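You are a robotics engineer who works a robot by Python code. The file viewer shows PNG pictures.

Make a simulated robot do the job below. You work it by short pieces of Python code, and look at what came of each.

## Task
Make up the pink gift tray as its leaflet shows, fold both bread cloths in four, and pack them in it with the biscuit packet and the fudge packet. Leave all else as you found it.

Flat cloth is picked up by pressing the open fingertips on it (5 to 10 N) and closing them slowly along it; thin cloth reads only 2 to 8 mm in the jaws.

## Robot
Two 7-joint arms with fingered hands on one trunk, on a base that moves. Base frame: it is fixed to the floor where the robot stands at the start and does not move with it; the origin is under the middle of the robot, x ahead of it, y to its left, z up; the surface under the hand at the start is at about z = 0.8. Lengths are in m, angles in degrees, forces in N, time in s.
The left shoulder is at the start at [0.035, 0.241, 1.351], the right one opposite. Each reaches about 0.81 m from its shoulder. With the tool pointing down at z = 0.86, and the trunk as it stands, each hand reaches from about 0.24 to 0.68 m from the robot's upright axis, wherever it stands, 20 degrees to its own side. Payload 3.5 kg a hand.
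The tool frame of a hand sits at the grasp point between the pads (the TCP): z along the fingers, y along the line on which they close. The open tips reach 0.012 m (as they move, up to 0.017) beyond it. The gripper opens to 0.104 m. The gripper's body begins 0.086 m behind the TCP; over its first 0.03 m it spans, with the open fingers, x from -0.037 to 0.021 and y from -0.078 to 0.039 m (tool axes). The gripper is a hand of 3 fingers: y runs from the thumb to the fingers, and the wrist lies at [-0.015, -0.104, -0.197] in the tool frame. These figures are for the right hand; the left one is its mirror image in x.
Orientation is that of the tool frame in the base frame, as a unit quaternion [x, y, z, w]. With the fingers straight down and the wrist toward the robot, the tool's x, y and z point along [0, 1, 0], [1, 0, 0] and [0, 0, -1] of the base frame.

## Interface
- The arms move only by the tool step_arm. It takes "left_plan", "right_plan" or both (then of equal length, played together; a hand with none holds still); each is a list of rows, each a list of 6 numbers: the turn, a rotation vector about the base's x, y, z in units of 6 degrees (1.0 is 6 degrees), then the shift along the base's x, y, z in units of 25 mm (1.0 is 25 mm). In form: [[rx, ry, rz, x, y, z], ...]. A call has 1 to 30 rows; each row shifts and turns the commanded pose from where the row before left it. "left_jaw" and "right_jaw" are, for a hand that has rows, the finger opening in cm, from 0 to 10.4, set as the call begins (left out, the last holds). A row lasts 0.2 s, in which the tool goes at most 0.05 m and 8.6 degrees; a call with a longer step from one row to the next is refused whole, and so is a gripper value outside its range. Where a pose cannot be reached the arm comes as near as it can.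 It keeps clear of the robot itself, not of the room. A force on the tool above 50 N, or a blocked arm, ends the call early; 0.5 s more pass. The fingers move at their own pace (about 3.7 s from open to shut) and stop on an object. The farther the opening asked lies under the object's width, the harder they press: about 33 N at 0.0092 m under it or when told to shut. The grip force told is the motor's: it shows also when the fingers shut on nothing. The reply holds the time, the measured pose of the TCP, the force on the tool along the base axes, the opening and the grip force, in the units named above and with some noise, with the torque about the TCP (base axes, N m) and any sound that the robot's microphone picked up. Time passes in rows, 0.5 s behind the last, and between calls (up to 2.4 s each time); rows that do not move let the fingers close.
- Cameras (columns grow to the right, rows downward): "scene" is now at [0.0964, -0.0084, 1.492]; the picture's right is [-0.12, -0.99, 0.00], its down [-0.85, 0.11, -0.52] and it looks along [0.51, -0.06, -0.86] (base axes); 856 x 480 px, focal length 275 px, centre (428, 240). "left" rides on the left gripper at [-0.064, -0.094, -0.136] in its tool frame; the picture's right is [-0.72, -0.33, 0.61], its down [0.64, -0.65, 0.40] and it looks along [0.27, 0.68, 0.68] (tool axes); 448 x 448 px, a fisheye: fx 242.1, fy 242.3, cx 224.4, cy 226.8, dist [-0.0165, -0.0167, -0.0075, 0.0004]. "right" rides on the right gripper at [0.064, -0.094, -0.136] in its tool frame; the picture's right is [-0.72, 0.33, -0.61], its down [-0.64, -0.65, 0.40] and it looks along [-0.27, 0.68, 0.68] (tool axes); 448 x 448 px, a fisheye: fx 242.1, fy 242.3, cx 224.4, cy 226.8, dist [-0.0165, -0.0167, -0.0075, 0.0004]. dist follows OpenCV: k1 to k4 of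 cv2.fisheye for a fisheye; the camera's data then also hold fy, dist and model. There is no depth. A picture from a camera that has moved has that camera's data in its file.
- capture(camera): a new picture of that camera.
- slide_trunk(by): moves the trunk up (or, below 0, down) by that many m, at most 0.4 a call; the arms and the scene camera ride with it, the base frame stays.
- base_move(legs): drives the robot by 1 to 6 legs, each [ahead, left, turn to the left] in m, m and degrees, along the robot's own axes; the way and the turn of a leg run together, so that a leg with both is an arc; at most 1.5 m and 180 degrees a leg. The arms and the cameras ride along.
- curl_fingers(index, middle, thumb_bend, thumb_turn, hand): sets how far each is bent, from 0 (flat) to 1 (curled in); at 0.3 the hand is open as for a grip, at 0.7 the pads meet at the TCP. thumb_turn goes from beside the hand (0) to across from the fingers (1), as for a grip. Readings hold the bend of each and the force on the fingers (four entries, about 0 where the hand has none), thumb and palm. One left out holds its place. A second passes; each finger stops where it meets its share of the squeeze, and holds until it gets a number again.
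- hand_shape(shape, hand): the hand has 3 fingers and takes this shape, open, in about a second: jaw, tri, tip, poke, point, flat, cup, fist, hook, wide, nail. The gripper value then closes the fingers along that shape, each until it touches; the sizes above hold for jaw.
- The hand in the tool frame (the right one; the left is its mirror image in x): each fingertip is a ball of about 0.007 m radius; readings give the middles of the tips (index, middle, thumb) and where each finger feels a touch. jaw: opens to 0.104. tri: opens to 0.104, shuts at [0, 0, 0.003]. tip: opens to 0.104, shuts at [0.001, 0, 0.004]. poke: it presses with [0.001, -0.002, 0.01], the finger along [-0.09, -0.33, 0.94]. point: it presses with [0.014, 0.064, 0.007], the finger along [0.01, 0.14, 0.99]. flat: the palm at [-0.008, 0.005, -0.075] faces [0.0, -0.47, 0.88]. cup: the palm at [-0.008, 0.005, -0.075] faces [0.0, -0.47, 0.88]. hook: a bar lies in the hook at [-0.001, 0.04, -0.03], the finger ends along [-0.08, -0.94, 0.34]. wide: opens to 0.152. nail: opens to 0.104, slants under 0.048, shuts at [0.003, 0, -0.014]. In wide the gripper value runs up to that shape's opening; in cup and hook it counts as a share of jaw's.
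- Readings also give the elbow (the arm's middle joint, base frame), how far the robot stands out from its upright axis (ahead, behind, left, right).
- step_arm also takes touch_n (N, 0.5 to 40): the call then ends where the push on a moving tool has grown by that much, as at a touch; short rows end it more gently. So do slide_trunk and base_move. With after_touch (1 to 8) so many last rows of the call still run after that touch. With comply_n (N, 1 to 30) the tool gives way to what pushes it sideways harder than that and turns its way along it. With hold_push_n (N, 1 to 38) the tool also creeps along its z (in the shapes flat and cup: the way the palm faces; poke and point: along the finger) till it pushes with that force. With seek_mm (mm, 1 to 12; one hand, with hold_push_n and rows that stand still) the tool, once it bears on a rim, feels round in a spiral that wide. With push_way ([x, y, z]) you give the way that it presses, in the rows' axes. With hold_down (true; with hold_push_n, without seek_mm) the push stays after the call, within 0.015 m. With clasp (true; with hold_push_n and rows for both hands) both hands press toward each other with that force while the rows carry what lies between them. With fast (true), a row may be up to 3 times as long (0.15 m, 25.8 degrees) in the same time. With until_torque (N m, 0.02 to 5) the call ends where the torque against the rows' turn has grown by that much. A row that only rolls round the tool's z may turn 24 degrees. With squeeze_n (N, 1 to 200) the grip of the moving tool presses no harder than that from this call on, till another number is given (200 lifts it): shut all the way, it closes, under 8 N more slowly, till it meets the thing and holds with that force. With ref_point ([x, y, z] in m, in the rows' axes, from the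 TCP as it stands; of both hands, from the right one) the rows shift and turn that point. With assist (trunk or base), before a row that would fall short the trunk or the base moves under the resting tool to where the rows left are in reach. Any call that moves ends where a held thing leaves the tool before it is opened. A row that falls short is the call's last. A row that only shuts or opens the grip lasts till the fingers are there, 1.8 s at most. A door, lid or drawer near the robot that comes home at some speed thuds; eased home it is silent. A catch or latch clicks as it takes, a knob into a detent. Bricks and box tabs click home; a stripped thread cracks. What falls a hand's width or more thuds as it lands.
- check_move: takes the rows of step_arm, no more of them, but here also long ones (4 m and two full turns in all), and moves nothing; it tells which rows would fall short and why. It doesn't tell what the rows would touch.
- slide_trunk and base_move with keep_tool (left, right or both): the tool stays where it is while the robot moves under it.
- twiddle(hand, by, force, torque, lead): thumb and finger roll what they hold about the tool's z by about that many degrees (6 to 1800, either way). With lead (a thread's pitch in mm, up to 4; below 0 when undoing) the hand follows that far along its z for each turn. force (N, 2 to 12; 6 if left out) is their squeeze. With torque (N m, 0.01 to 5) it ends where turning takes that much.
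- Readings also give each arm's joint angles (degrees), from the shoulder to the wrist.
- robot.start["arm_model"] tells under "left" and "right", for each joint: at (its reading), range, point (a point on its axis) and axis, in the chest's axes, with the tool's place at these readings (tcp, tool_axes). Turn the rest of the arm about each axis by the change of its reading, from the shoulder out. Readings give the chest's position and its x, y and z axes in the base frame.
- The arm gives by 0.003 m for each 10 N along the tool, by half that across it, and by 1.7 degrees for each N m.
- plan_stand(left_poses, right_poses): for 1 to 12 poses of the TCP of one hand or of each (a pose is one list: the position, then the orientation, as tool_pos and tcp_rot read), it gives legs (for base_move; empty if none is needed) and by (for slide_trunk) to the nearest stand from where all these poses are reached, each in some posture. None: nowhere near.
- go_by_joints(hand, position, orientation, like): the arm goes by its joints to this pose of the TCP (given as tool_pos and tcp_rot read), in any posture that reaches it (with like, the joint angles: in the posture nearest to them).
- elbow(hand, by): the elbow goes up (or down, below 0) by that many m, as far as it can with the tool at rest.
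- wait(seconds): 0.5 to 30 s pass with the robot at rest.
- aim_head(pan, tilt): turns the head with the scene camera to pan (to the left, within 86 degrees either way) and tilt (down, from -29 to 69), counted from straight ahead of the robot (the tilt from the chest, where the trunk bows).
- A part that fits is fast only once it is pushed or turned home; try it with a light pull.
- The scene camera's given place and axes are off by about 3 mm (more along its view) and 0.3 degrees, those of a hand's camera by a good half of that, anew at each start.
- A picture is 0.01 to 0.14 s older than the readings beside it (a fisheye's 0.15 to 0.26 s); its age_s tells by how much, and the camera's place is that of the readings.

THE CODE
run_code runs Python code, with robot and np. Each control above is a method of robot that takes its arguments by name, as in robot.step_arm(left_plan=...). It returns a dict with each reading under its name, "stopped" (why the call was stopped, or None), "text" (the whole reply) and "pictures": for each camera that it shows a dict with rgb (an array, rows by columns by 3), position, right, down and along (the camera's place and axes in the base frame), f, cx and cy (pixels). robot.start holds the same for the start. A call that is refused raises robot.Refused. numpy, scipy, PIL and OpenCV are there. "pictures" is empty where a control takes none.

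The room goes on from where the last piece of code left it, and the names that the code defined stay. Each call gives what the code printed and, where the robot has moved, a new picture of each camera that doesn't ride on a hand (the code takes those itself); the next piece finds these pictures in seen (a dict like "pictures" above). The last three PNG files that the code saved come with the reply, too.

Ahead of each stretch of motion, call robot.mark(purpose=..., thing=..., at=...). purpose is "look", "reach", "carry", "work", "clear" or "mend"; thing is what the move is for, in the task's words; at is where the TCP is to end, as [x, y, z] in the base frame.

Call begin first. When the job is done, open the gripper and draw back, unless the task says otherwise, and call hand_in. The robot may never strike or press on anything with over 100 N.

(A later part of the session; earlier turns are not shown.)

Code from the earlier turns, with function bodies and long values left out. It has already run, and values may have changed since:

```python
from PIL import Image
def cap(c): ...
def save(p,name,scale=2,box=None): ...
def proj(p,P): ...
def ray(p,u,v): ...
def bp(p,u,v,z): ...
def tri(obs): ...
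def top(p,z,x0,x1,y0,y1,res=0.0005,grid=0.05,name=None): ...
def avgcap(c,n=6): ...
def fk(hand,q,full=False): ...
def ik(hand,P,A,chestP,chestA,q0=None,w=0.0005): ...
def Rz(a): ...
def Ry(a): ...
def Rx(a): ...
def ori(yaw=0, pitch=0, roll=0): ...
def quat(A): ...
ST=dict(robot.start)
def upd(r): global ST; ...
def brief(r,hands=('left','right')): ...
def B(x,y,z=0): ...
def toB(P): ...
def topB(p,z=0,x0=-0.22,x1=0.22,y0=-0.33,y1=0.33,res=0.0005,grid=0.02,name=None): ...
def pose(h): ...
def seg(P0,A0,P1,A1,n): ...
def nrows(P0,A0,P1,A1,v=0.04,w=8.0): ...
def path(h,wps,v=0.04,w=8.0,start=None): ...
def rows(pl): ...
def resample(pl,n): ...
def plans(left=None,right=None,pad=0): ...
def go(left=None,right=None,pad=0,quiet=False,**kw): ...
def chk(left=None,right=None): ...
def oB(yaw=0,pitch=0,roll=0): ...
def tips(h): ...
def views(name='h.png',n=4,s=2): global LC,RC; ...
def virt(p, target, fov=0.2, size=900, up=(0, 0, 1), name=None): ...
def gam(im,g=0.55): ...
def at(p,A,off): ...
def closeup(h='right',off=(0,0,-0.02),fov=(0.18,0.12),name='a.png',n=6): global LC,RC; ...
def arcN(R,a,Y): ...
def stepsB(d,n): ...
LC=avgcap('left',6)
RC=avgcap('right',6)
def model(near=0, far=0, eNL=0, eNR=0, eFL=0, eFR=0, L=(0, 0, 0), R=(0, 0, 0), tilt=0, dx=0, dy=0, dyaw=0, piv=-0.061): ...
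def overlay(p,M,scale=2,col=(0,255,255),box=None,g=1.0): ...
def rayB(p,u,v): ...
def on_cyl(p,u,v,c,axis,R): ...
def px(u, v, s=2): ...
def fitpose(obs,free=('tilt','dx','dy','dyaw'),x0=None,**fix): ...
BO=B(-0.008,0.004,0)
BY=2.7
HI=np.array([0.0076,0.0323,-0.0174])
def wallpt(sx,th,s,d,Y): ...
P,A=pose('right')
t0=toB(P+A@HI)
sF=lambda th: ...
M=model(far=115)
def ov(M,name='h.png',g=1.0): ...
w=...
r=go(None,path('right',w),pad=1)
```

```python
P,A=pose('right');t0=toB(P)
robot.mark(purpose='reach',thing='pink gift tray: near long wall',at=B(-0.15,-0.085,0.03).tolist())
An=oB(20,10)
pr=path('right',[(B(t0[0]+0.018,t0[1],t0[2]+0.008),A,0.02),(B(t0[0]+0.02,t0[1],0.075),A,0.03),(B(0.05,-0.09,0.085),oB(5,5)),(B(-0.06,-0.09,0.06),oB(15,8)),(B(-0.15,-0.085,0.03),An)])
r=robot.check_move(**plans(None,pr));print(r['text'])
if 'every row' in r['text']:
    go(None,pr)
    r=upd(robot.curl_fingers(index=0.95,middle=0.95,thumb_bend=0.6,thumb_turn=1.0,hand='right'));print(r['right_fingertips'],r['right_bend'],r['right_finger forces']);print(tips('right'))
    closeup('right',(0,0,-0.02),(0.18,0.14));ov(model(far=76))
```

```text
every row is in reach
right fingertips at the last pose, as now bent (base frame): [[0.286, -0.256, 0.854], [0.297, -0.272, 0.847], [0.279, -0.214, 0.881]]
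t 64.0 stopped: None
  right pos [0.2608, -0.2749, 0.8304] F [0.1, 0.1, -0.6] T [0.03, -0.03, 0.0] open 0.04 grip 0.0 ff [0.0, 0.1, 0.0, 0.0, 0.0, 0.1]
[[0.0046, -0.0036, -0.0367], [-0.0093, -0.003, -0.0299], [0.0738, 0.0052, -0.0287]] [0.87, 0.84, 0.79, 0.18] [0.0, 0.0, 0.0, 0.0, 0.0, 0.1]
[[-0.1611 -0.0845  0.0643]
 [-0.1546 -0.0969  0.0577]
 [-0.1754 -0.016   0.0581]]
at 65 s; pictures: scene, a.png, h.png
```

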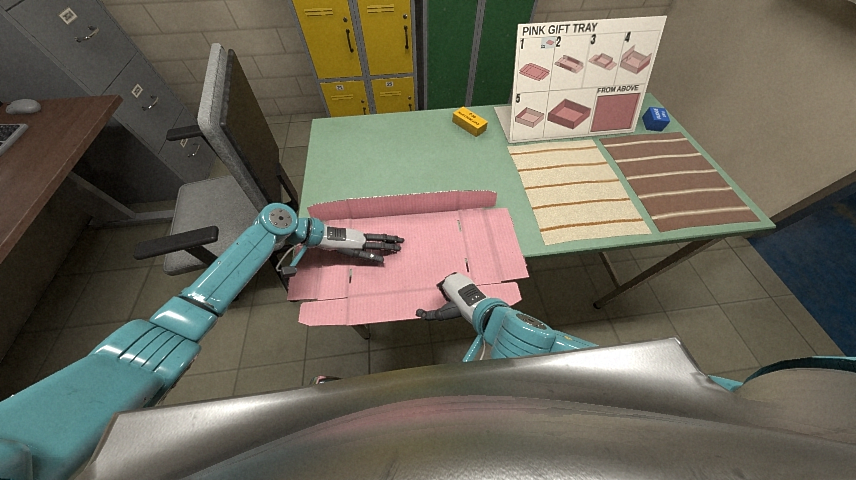

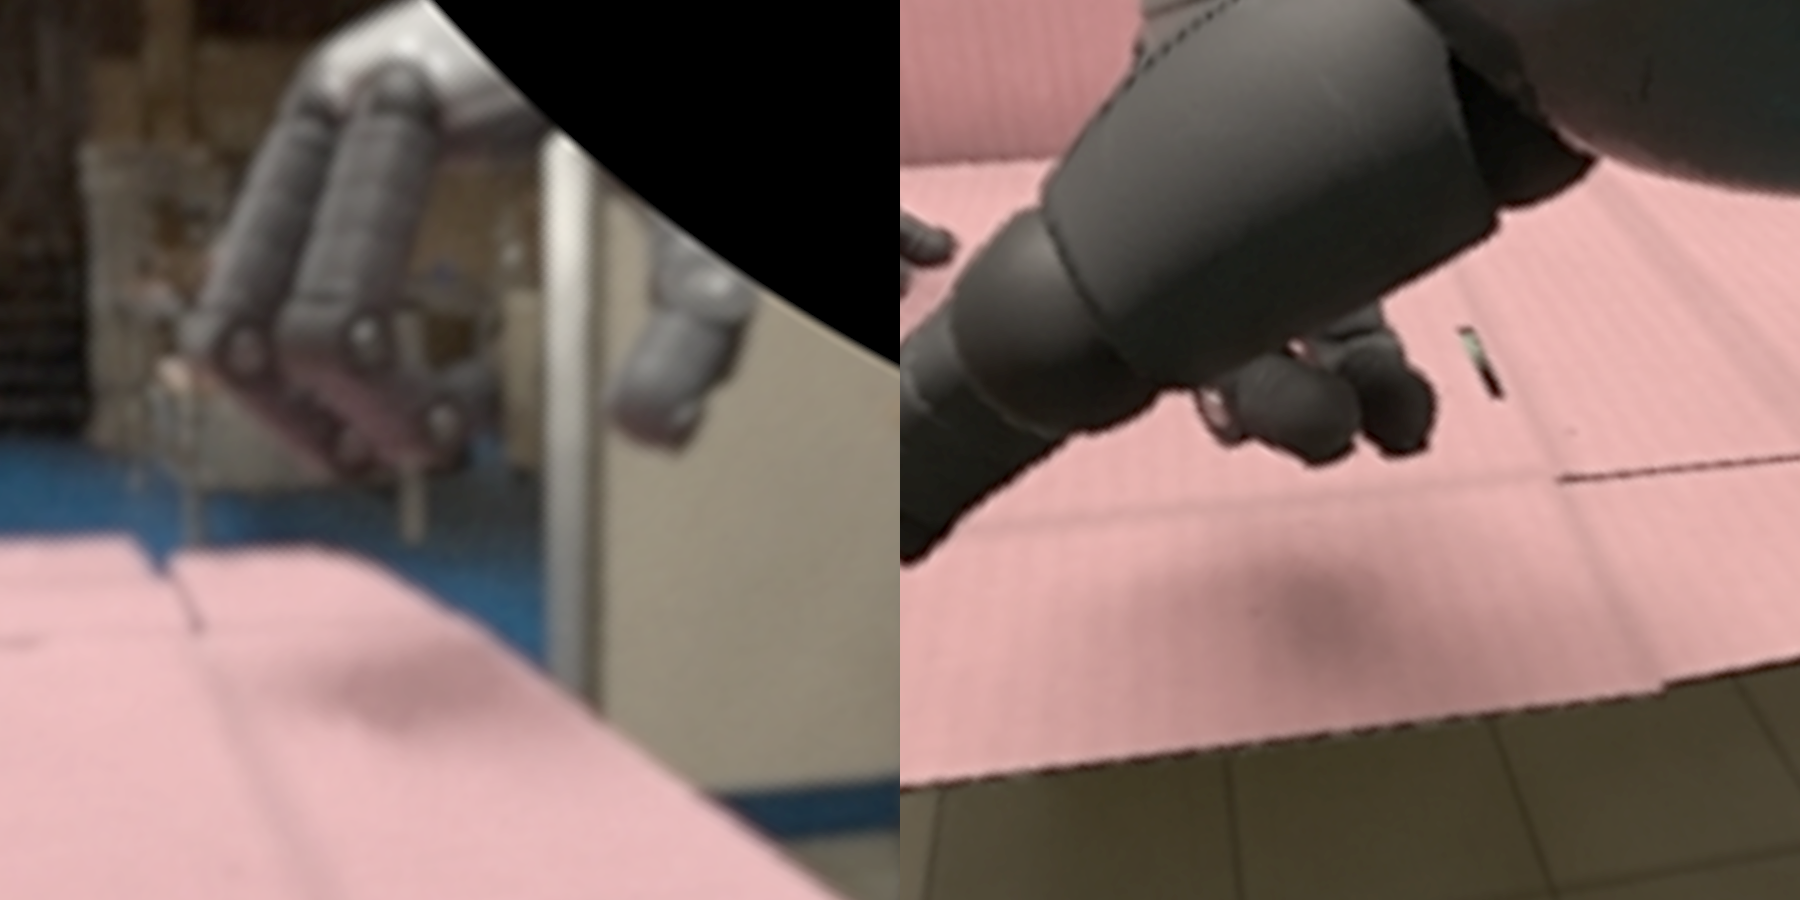

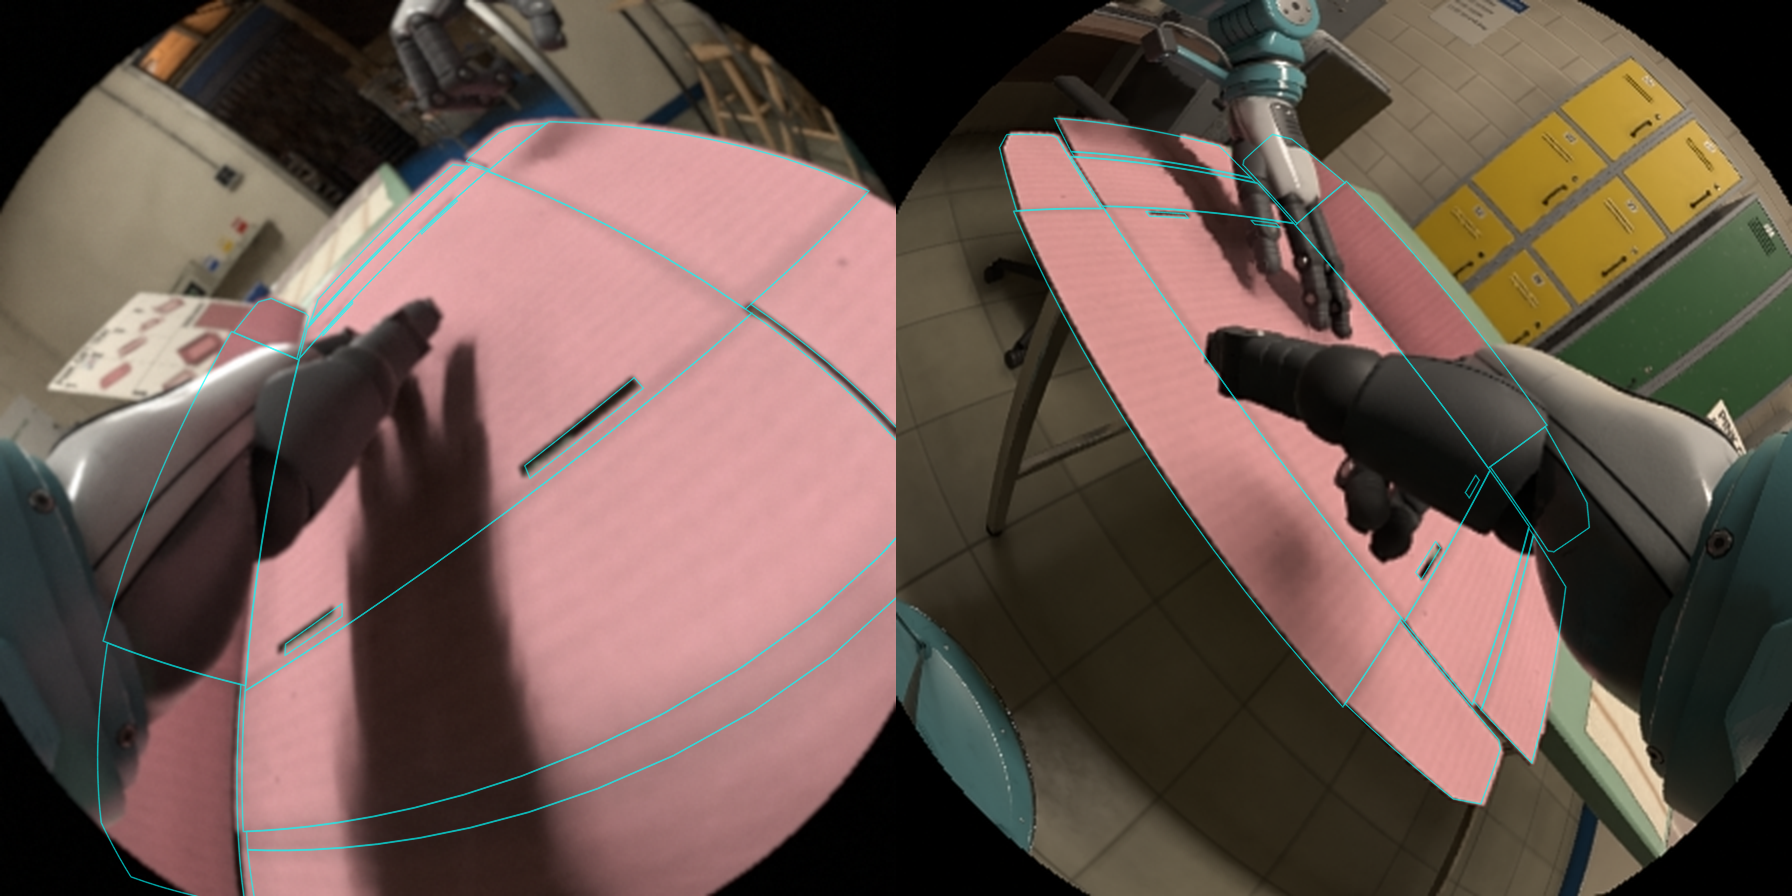

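```python
r=robot.capture(camera='right');print([k for k in r.keys()])
if 'right_fingertips' not in r: r=robot.wait(seconds=0.5)
upd(r);print(r['right_fingertips'],r['right_bend'],r['right_finger forces']);print(tips('right'))
closeup('right',(0,0,-0.02),(0.18,0.14));ov(model(far=70))
```

```text
['stopped', 'text', 'taken', 'pictures']
[[0.0051, -0.0127, -0.0484], [-0.0105, -0.0109, -0.0473], [0.0795, -0.0129, -0.0309]] [0.95, 0.94, 0.42, 0.17] [0.1, 0.1, 0.0, 0.0, 0.0, 0.0]
[[-0.1716 -0.0879  0.0742]
 [-0.1644 -0.1019  0.0734]
 [-0.1945 -0.017   0.057 ]]
at 66 s; pictures: scene, a.png, h.png
```

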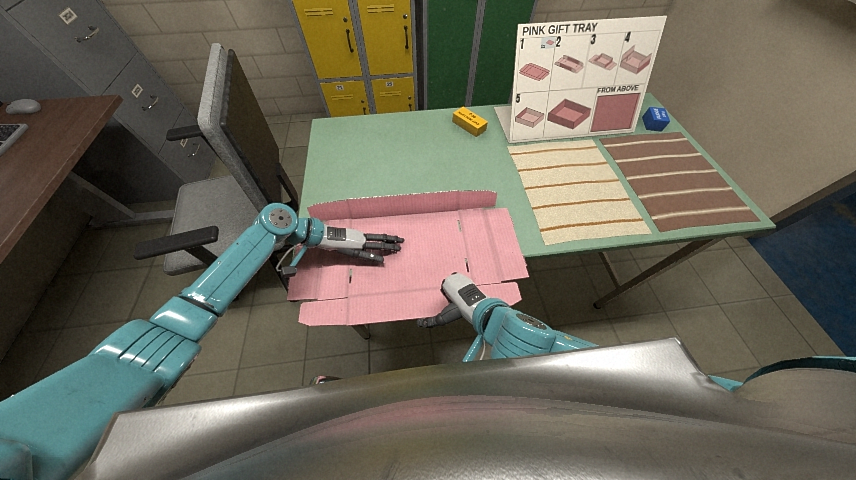

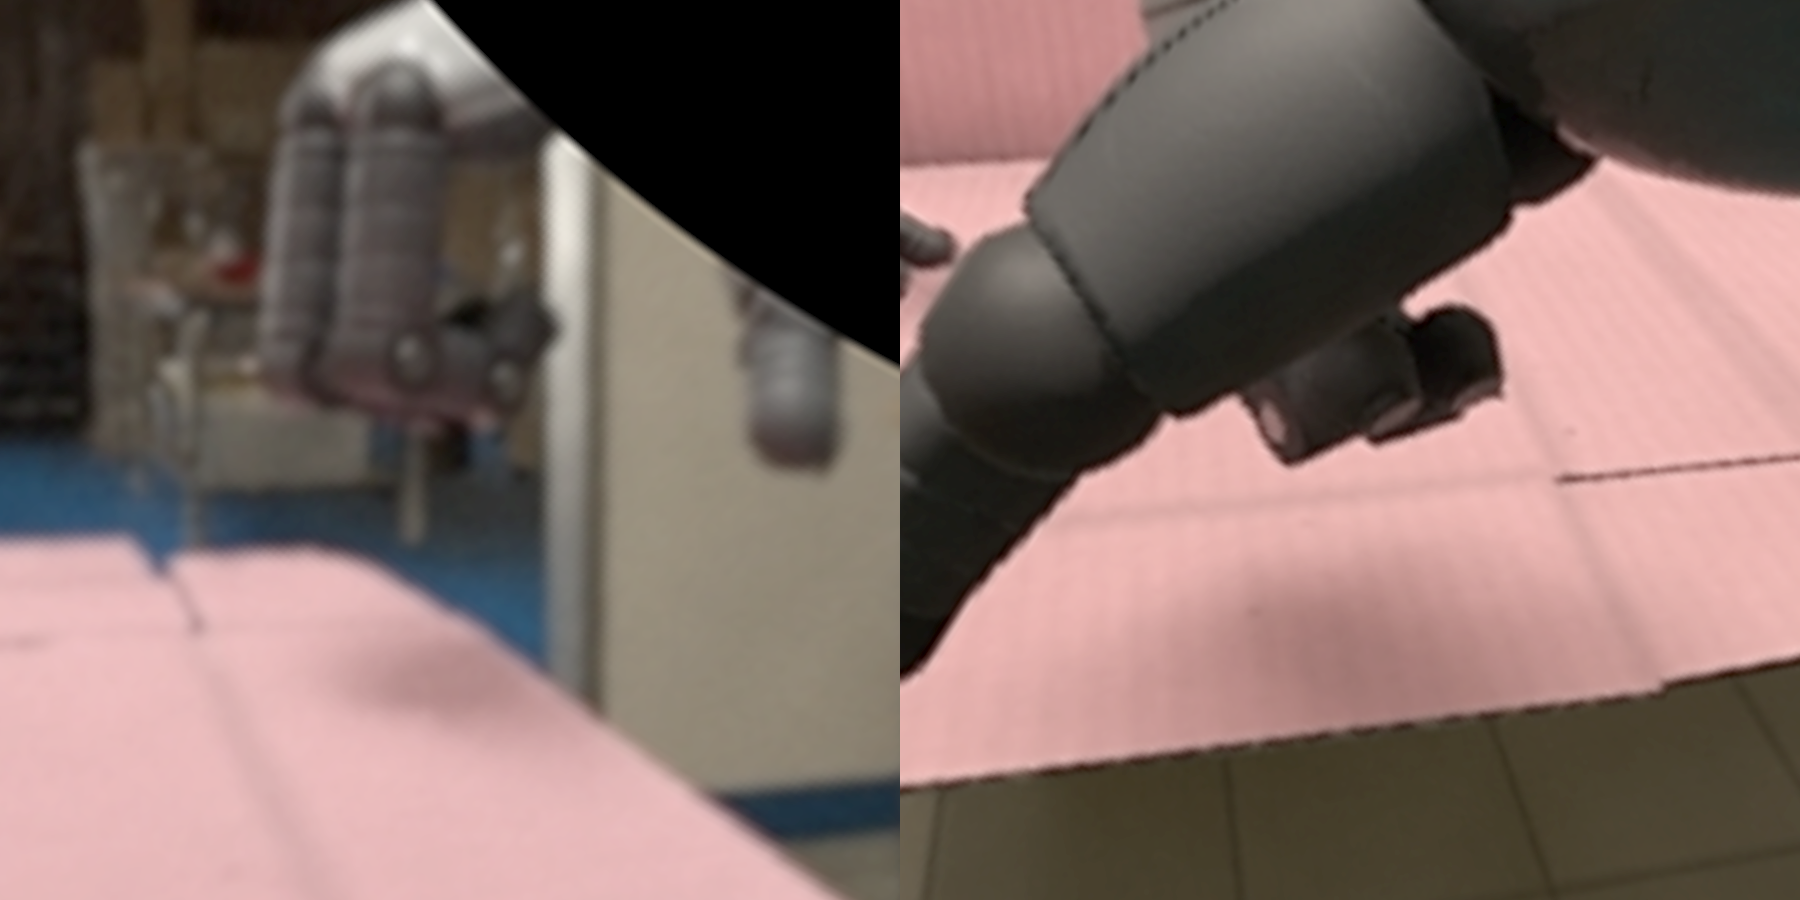

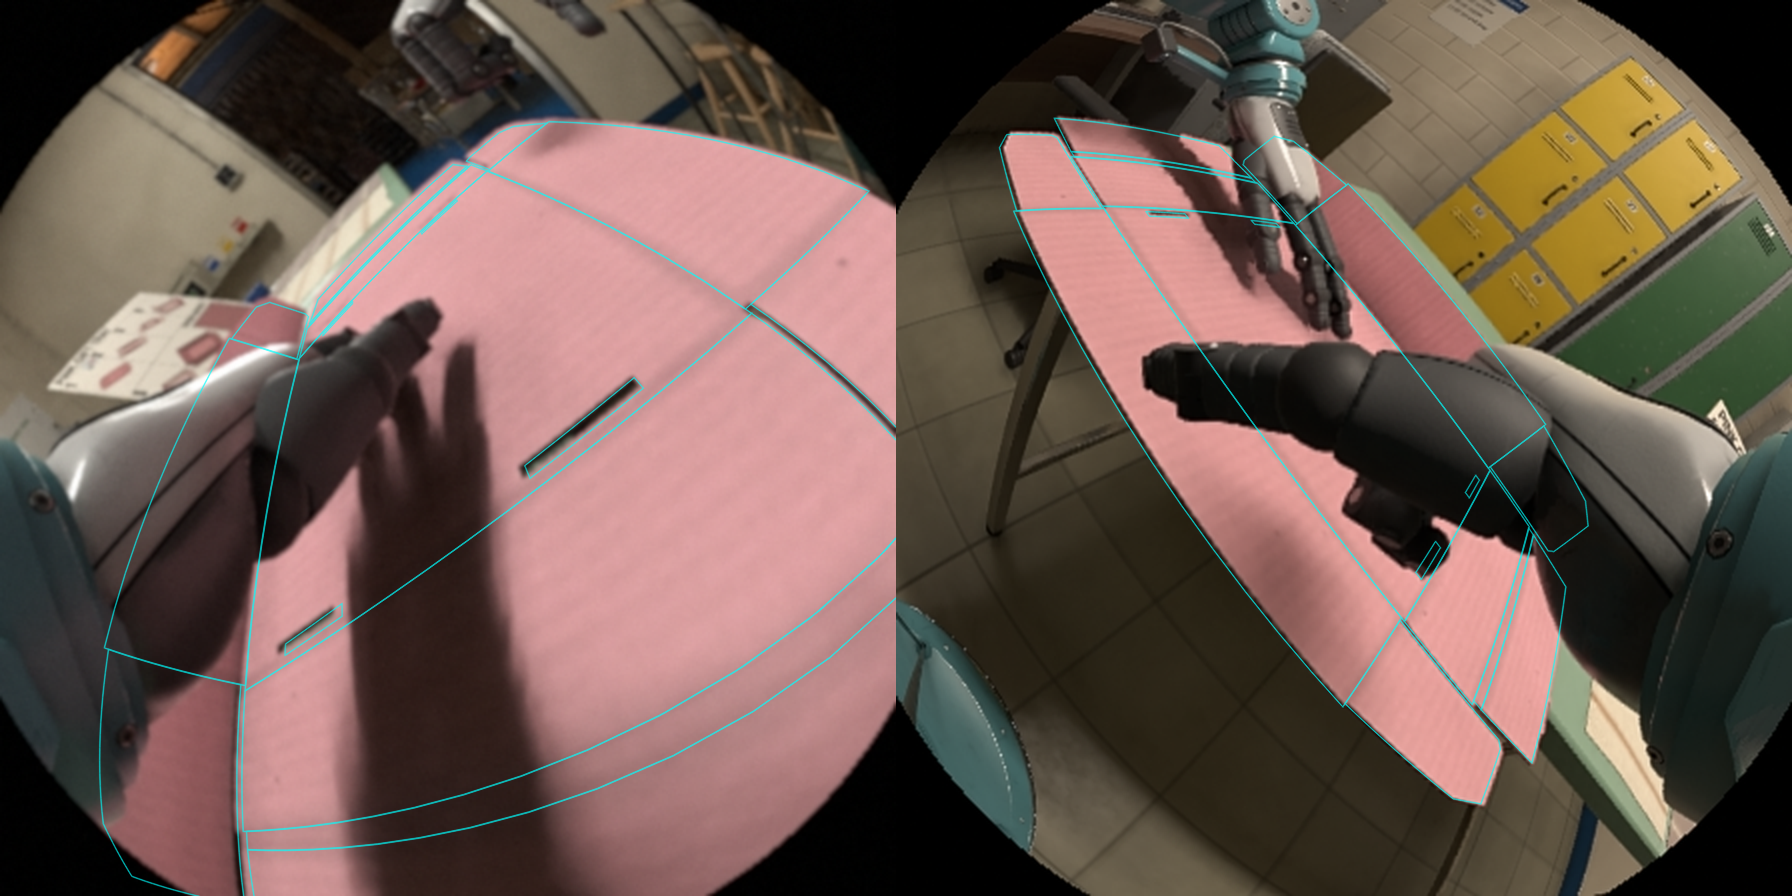

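```python
r=upd(robot.wait(seconds=0.8));print(r['right_fingertips'],r['right_bend'],r['right_finger forces'],r['right_shape']);print(tips('right'))
```

```text
[[0.0051, -0.0127, -0.0484], [-0.0098, -0.0117, -0.0488], [0.062, -0.0186, -0.0138]] [0.95, 0.95, 0.36, 0.53] [0.1, 0.0, 0.0, 0.0, 0.0, 0.0] fingers
[[-0.1717 -0.088   0.0742]
 [-0.1657 -0.1017  0.0747]
 [-0.191  -0.0344  0.0391]]
at 66 s; pictures: scene
```

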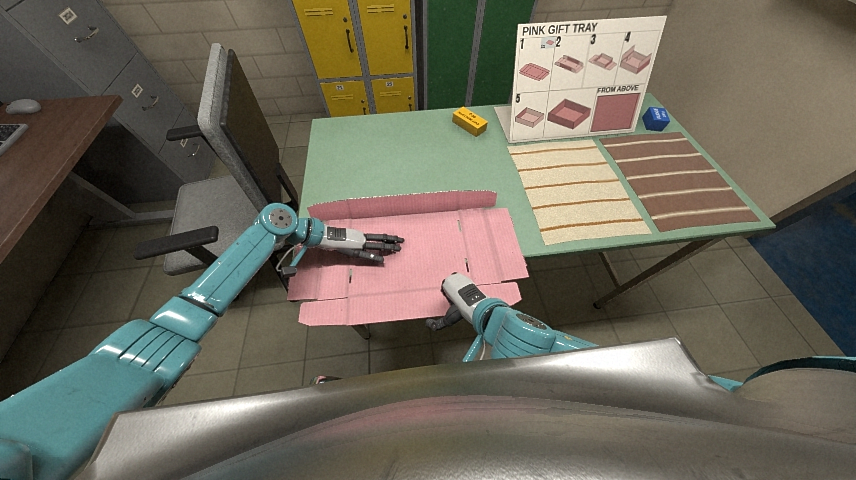

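```python
TH=np.array([0,-0.021,0.003])
pr=path('right',[(at(B(-0.186,-0.085,0.012),An,TH),An,0.003)])
r=robot.check_move(**plans(None,pr));print(r['text'].split('\n')[0],len(pr))
if 'every row' in r['text']:
    r=go(None,pr,pad=2);print(r['right_fingertips'],r['right_bend'],r['right_finger forces'],r['right_shape']);print(tips('right'))
    closeup('right',(0,0,-0.02),(0.18,0.14));
```

```text
every row is in reach 9
t 69.1 stopped: None
  right pos [0.2437, -0.2683, 0.8197] F [0.5, -0.4, 0.2] T [0.05, 0.07, 0.05] open 0.0383 grip 0.0 ff [0.0, 0.0, 0.0, 0.0, 0.0, 0.1]
  >> left_mean force: [-4.35, 2.57, 26.64]
  >> right_mean force: [0.28, -0.12, 0.07]
[[0.0051, -0.0127, -0.0484], [-0.0098, -0.0117, -0.0488], [0.0008, -0.0211, 0.0031]] [0.95, 0.95, 0.44, 1.0] [0.0, 0.0, 0.0, 0.0, 0.0, 0.1] fingers
[[-0.1886 -0.0806  0.0636]
 [-0.1826 -0.0943  0.0641]
 [-0.1864 -0.0842  0.0114]]
at 69 s; pictures: scene, a.png
```

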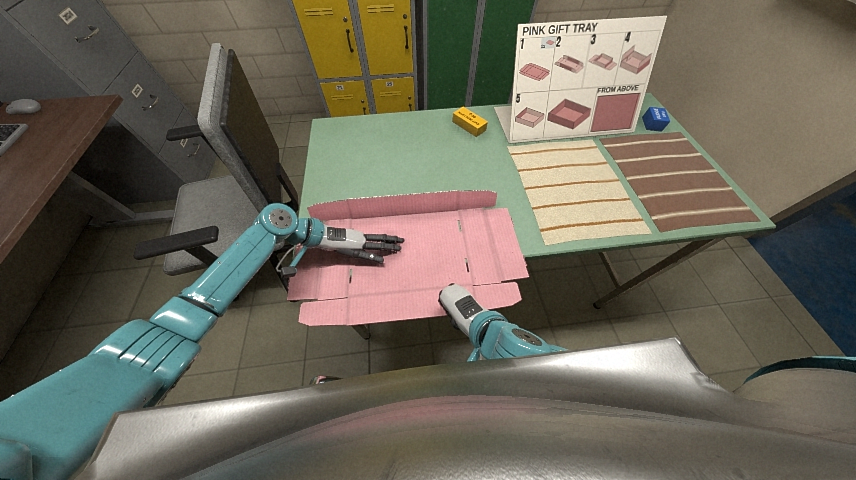

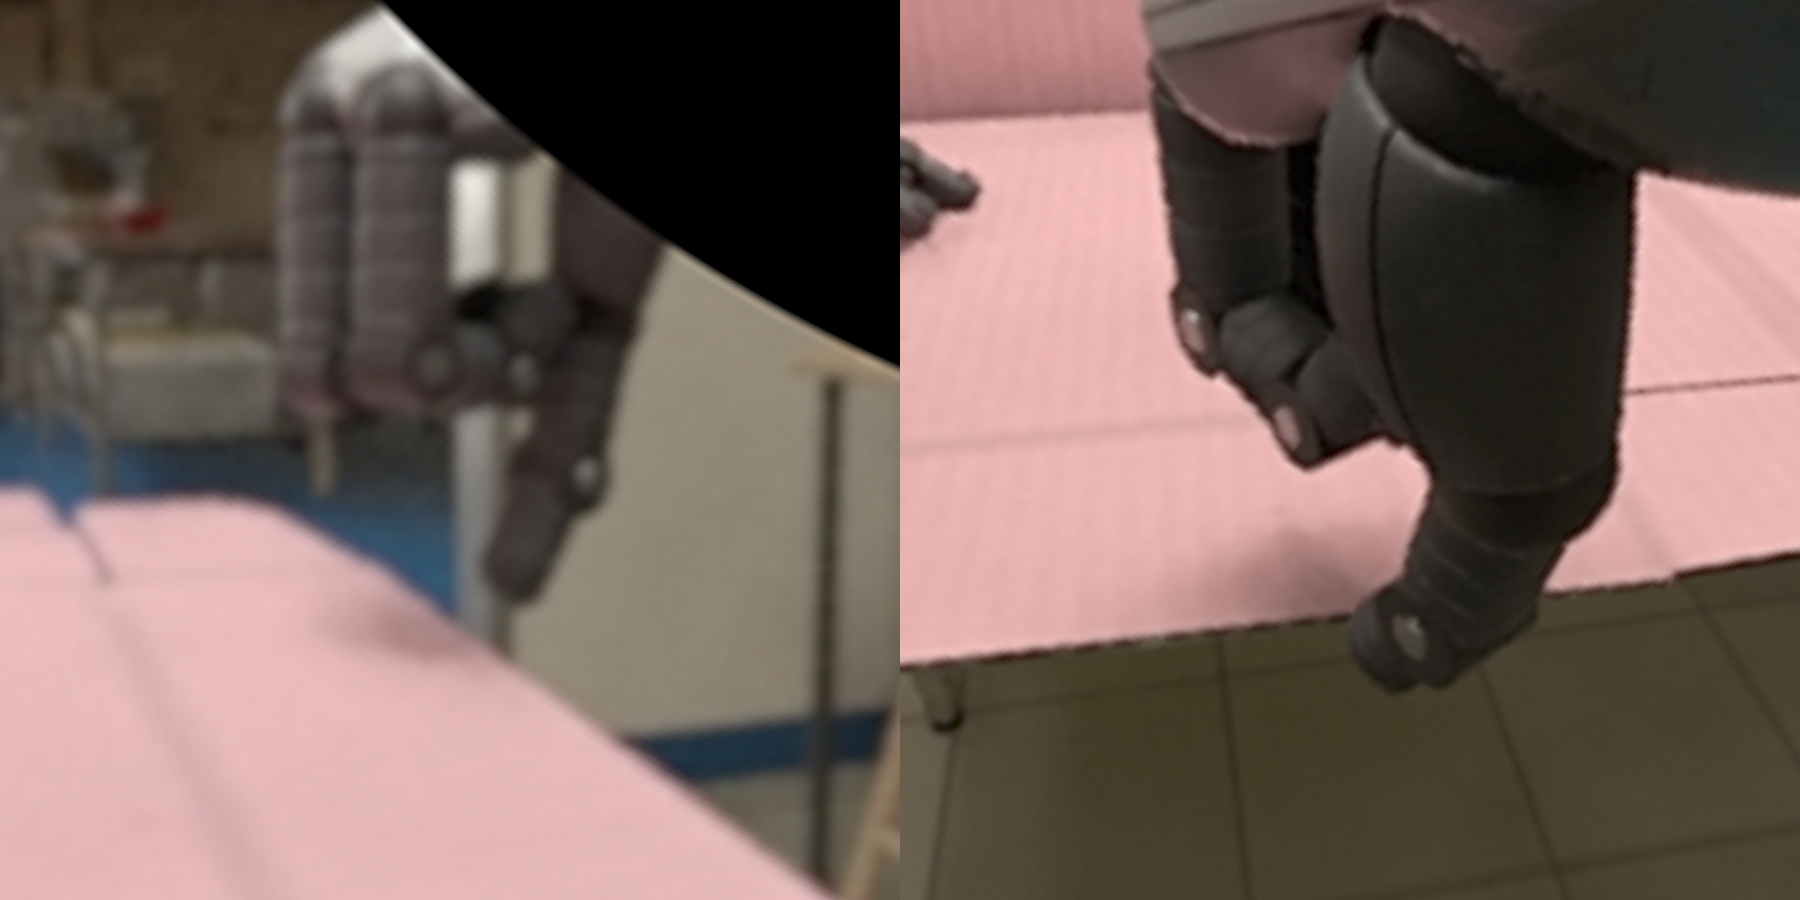

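```python
TH=np.array(ST['right_fingertips'][2]);Yn=-0.085
def nearpose(th,L=0.013,bias=0.0):
    pit=25-35*th/130;yaw=30-15*th/130
    A=oB(yaw,pit);phi=np.radians(44-0.73*th)
    if phi>0: s=0.063-L*np.cos(phi)+0.007*np.sin(phi);d=L*np.sin(phi)+0.007*np.cos(phi)+0.0015
    else: s=0.063-L+0.004*phi;d=0.0085
    return at(wallpt(-1,th,s-bias,d,Yn),A,TH),A
A0=oB(30,25)
pre=[(at(B(-0.185,Yn,-0.012),A0,TH),A0,0.012),(at(B(-0.176,Yn,-0.019),A0,TH),A0,0.008),(nearpose(0,bias=0.0)[0]+np.array([0,0,-0.002]),A0,0.006)]
arc=[nearpose(th,bias=0.002 if th<40 else 0.001)+(0.012,) for th in (4,10,17,25,33,42,52,62)]
rest=[nearpose(th)+(0.014,) for th in (74,86,98,110,120,130,138)]
r=robot.check_move(**plans(None,path('right',pre+arc+rest)));print(r['text'].split('\n')[0])
if 'every row' in r['text']:
    robot.mark(purpose='work',thing='pink gift tray: fold the near long wall up',at=nearpose(135)[0].tolist())
    r=go(None,path('right',pre+arc));print(tips('right'),r['left_contact_force'],tips('left'))
    views();ov(model(far=73,near=58))
```

```text
every row is in reach
t 72.6 stopped: None
  right pos [0.2898, -0.2662, 0.8453] F [-5.4, -1.9, -4.3] T [0.09, -0.2, -0.03] open 0.0406 grip 3.1 ff [0.1, 0.0, 0.1, 0.0, 6.0, 0.0]
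[[-0.1408 -0.0809  0.0899]
 [-0.1342 -0.0942  0.0905]
 [-0.1499 -0.0842  0.0368]] [-1.5, 0.9, 27.1] [[ 0.0036  0.0202  0.0057]
 [ 0.0287  0.0127  0.0048]
 [-0.0297  0.0598  0.0214]]
at 73 s; pictures: scene, h.png
```

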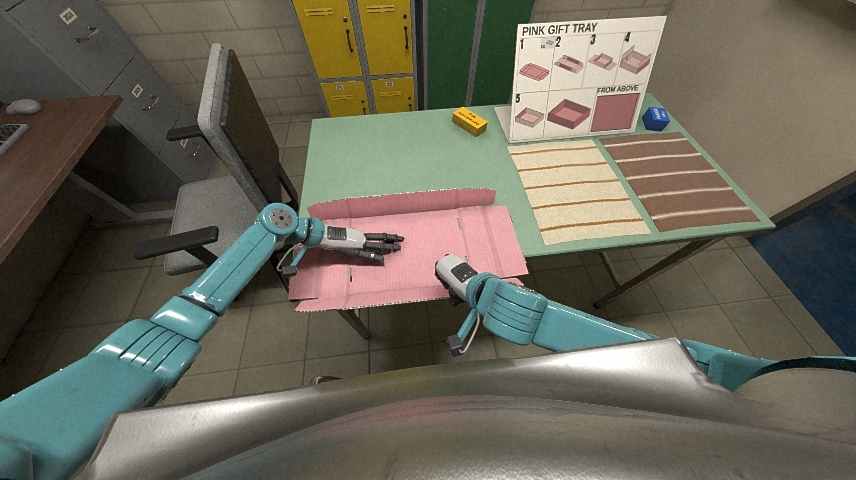

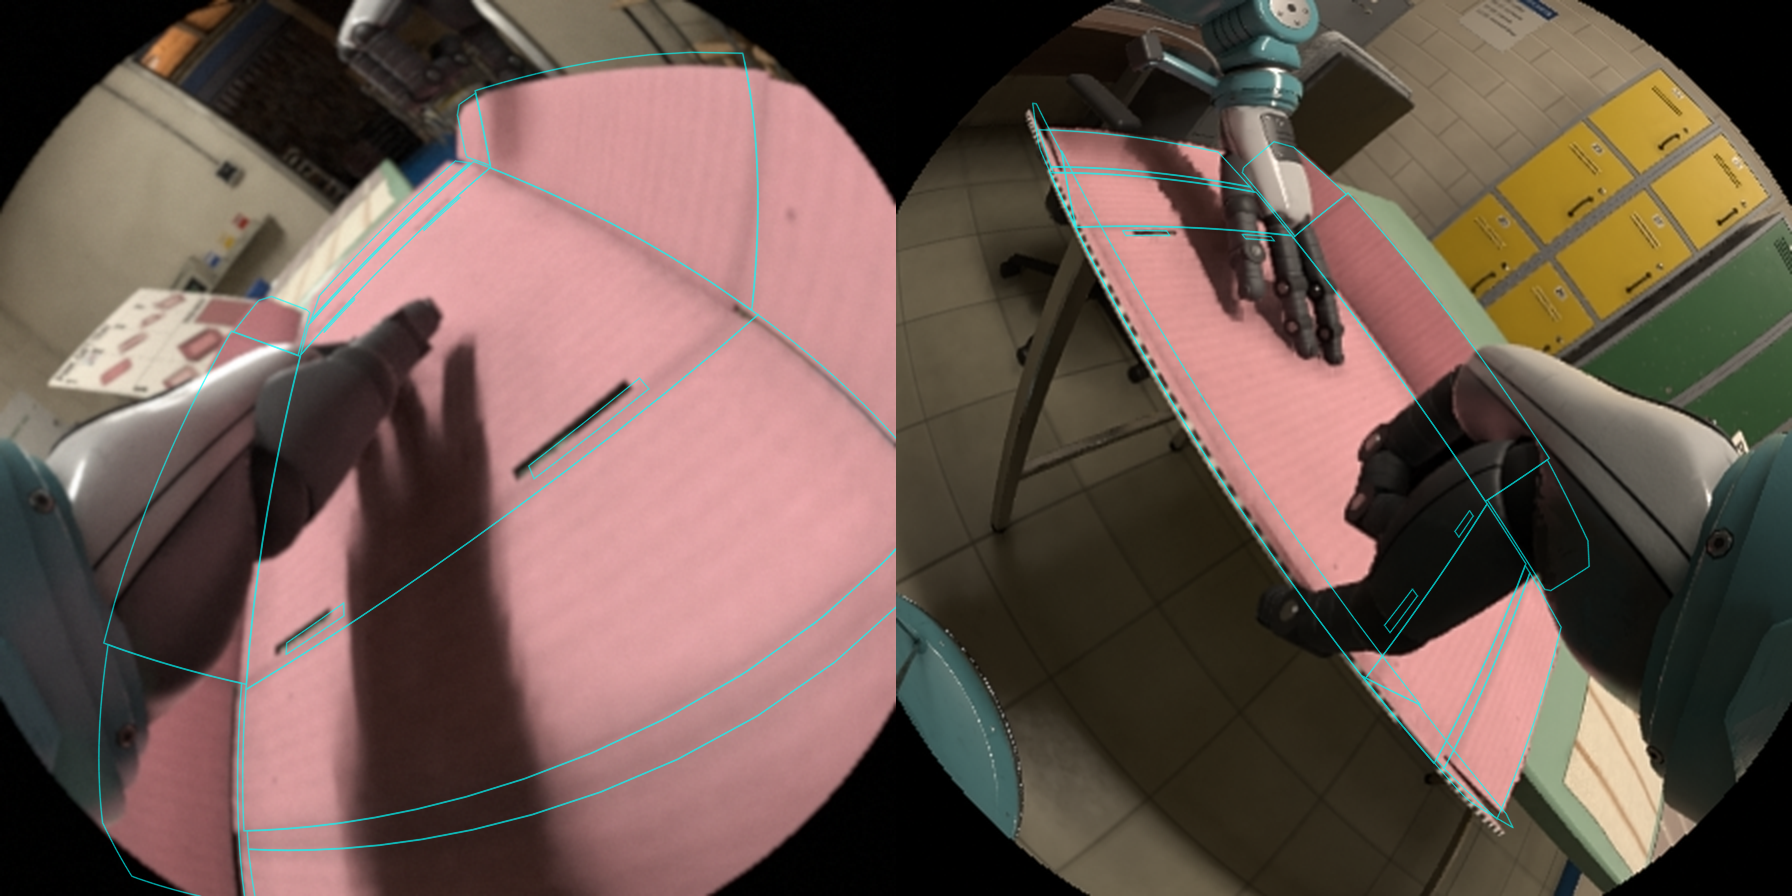

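```python
obs=[(px(516,474),(-0.038,0.1355,0)),(px(629,384),(-0.074,0.1355,0)),(px(276,651),(0.074,0.1355,0)),(px(330,611),(0.038,0.1355,0)),(px(737,311),(-0.108,0.140,0))]
k=fitpose(obs,free=('dx','dy','dyaw'))
def shift(k):
    global BO,BY
    BO=B(k['dx'],k['dy'],0);BY+=k['dyaw']
shift(dict(dx=0.005,dy=0,dyaw=0.6))
rest=[nearpose(th,L=0.012)+(0.014,) for th in (72,84,96,108,120,130)]
r=go(None,path('right',rest));print(tips('right'),r['left_contact_force'],tips('left'))
views();ov(model(far=73,near=122))
```

```text
{'dx': 0.0059, 'dy': -0.0016, 'dyaw': 0.8337} res [ 0.4  0.5 -1.2  1.4  2.4 -0.3  3.1  0.  -0.7 -0.1]
t 74.6 stopped: None
  right pos [0.3561, -0.2661, 0.8468] F [-3.2, -2.5, 4.8] T [-0.06, 0.12, 0.08] open 0.04 grip 2.5 ff [0.1, 0.0, 0.1, 0.0, 4.6, 0.0]
[[-0.0656 -0.0767  0.0952]
 [-0.0607 -0.0908  0.0954]
 [-0.0888 -0.0811  0.0476]] [0.2, 1.2, 26.4] [[-0.0012  0.0206  0.0077]
 [ 0.0235  0.0119  0.0055]
 [-0.033   0.0603  0.0204]]
at 75 s; pictures: scene, h.png
```

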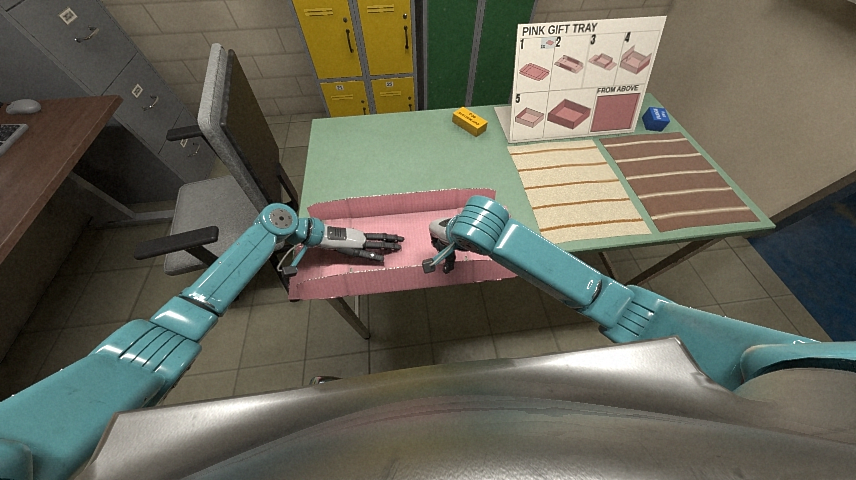

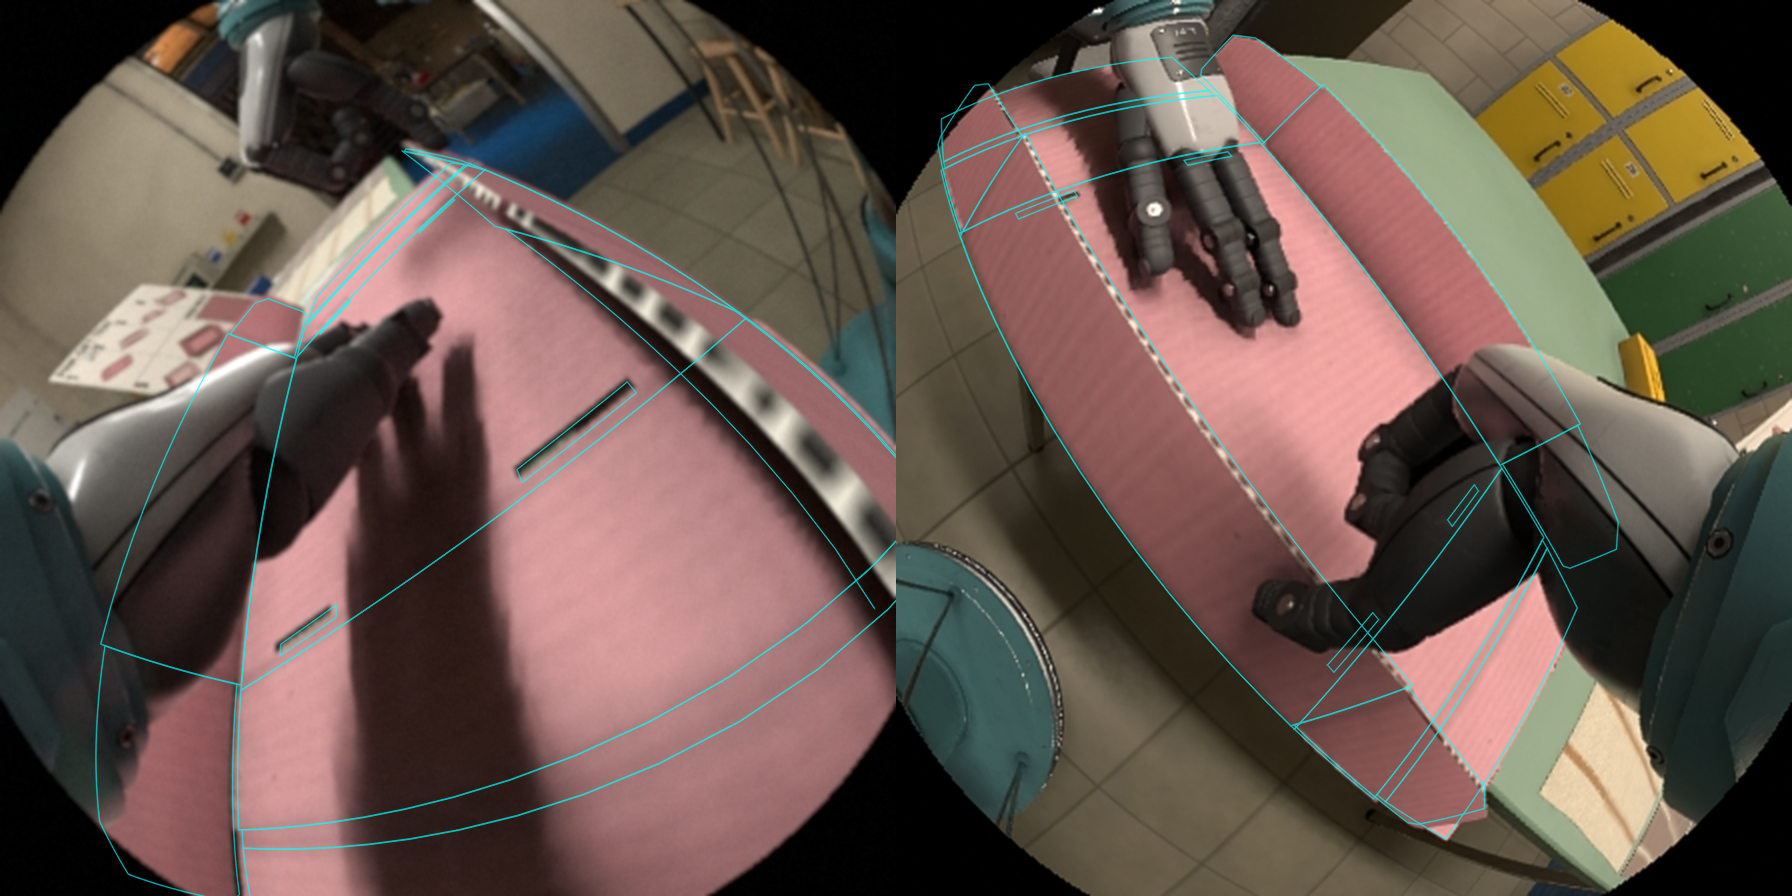

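```python
A=pose('right')[1]
w=[(at(wallpt(-1,th,0.048,0.0085,Yn),A,TH),A,0.004) for th in (135,140,145,149)]
r=go(None,path('right',w),touch_n=5);print(tips('right'))
r=upd(robot.wait(seconds=2.0));brief(r,['right'])
views();ov(model(far=73,near=135),'a.png')
robot.mark(purpose='clear',thing='pink gift tray: near long wall',at=at(wallpt(-1,66,0.052,0.012,Yn),A,TH).tolist())
w=[(at(wallpt(-1,th,0.05,d,Yn),A,TH),A,0.02) for th,d in ((125,0.0085),(105,0.0085),(85,0.009),(68,0.014))]
r=go(None,path('right',w));print(tips('right'))
views();ov(model(far=73,near=76))
```

```text
t 76.9 stopped: stopped in row 7 (right hand): the force on the tool changed by as much as was asked; the commanded pose now lies on the row's line, as far along as the tool got
  right pos [0.3658, -0.2641, 0.8366] F [-3.2, -1.3, 4.4] T [0.01, 0.13, 0.03] open 0.0397 grip 2.9 ff [0.0, 0.0, 0.0, 0.0, 5.6, 0.0]
[[-0.0558 -0.0753  0.085 ]
 [-0.0508 -0.0894  0.0852]
 [-0.0787 -0.0798  0.0378]]
t 78.9 stopped: None
  right pos [0.3649, -0.2648, 0.8365] F [-2.7, -1.1, 5.4] T [0.0, 0.19, 0.04] open 0.0394 grip 3.0 ff [0.1, 0.1, 0.1, 0.1, 5.9, 0.0]
  >> left_mean force: [0.27, 1.05, 27.12]
  >> right_mean force: [-2.56, -0.98, 5.95]
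t 80.3 stopped: None
  right pos [0.2996, -0.269, 0.8389] F [0.4, 0.3, 0.0] T [-0.06, 0.07, 0.01] open 0.0377 grip 0.0 ff [0.1, 0.1, 0.0, 0.1, 0.0, 0.0]
[[-0.1224 -0.076   0.0873]
 [-0.1175 -0.0901  0.0875]
 [-0.137  -0.0886  0.0389]]
at 80 s; pictures: scene, a.png, h.png
```

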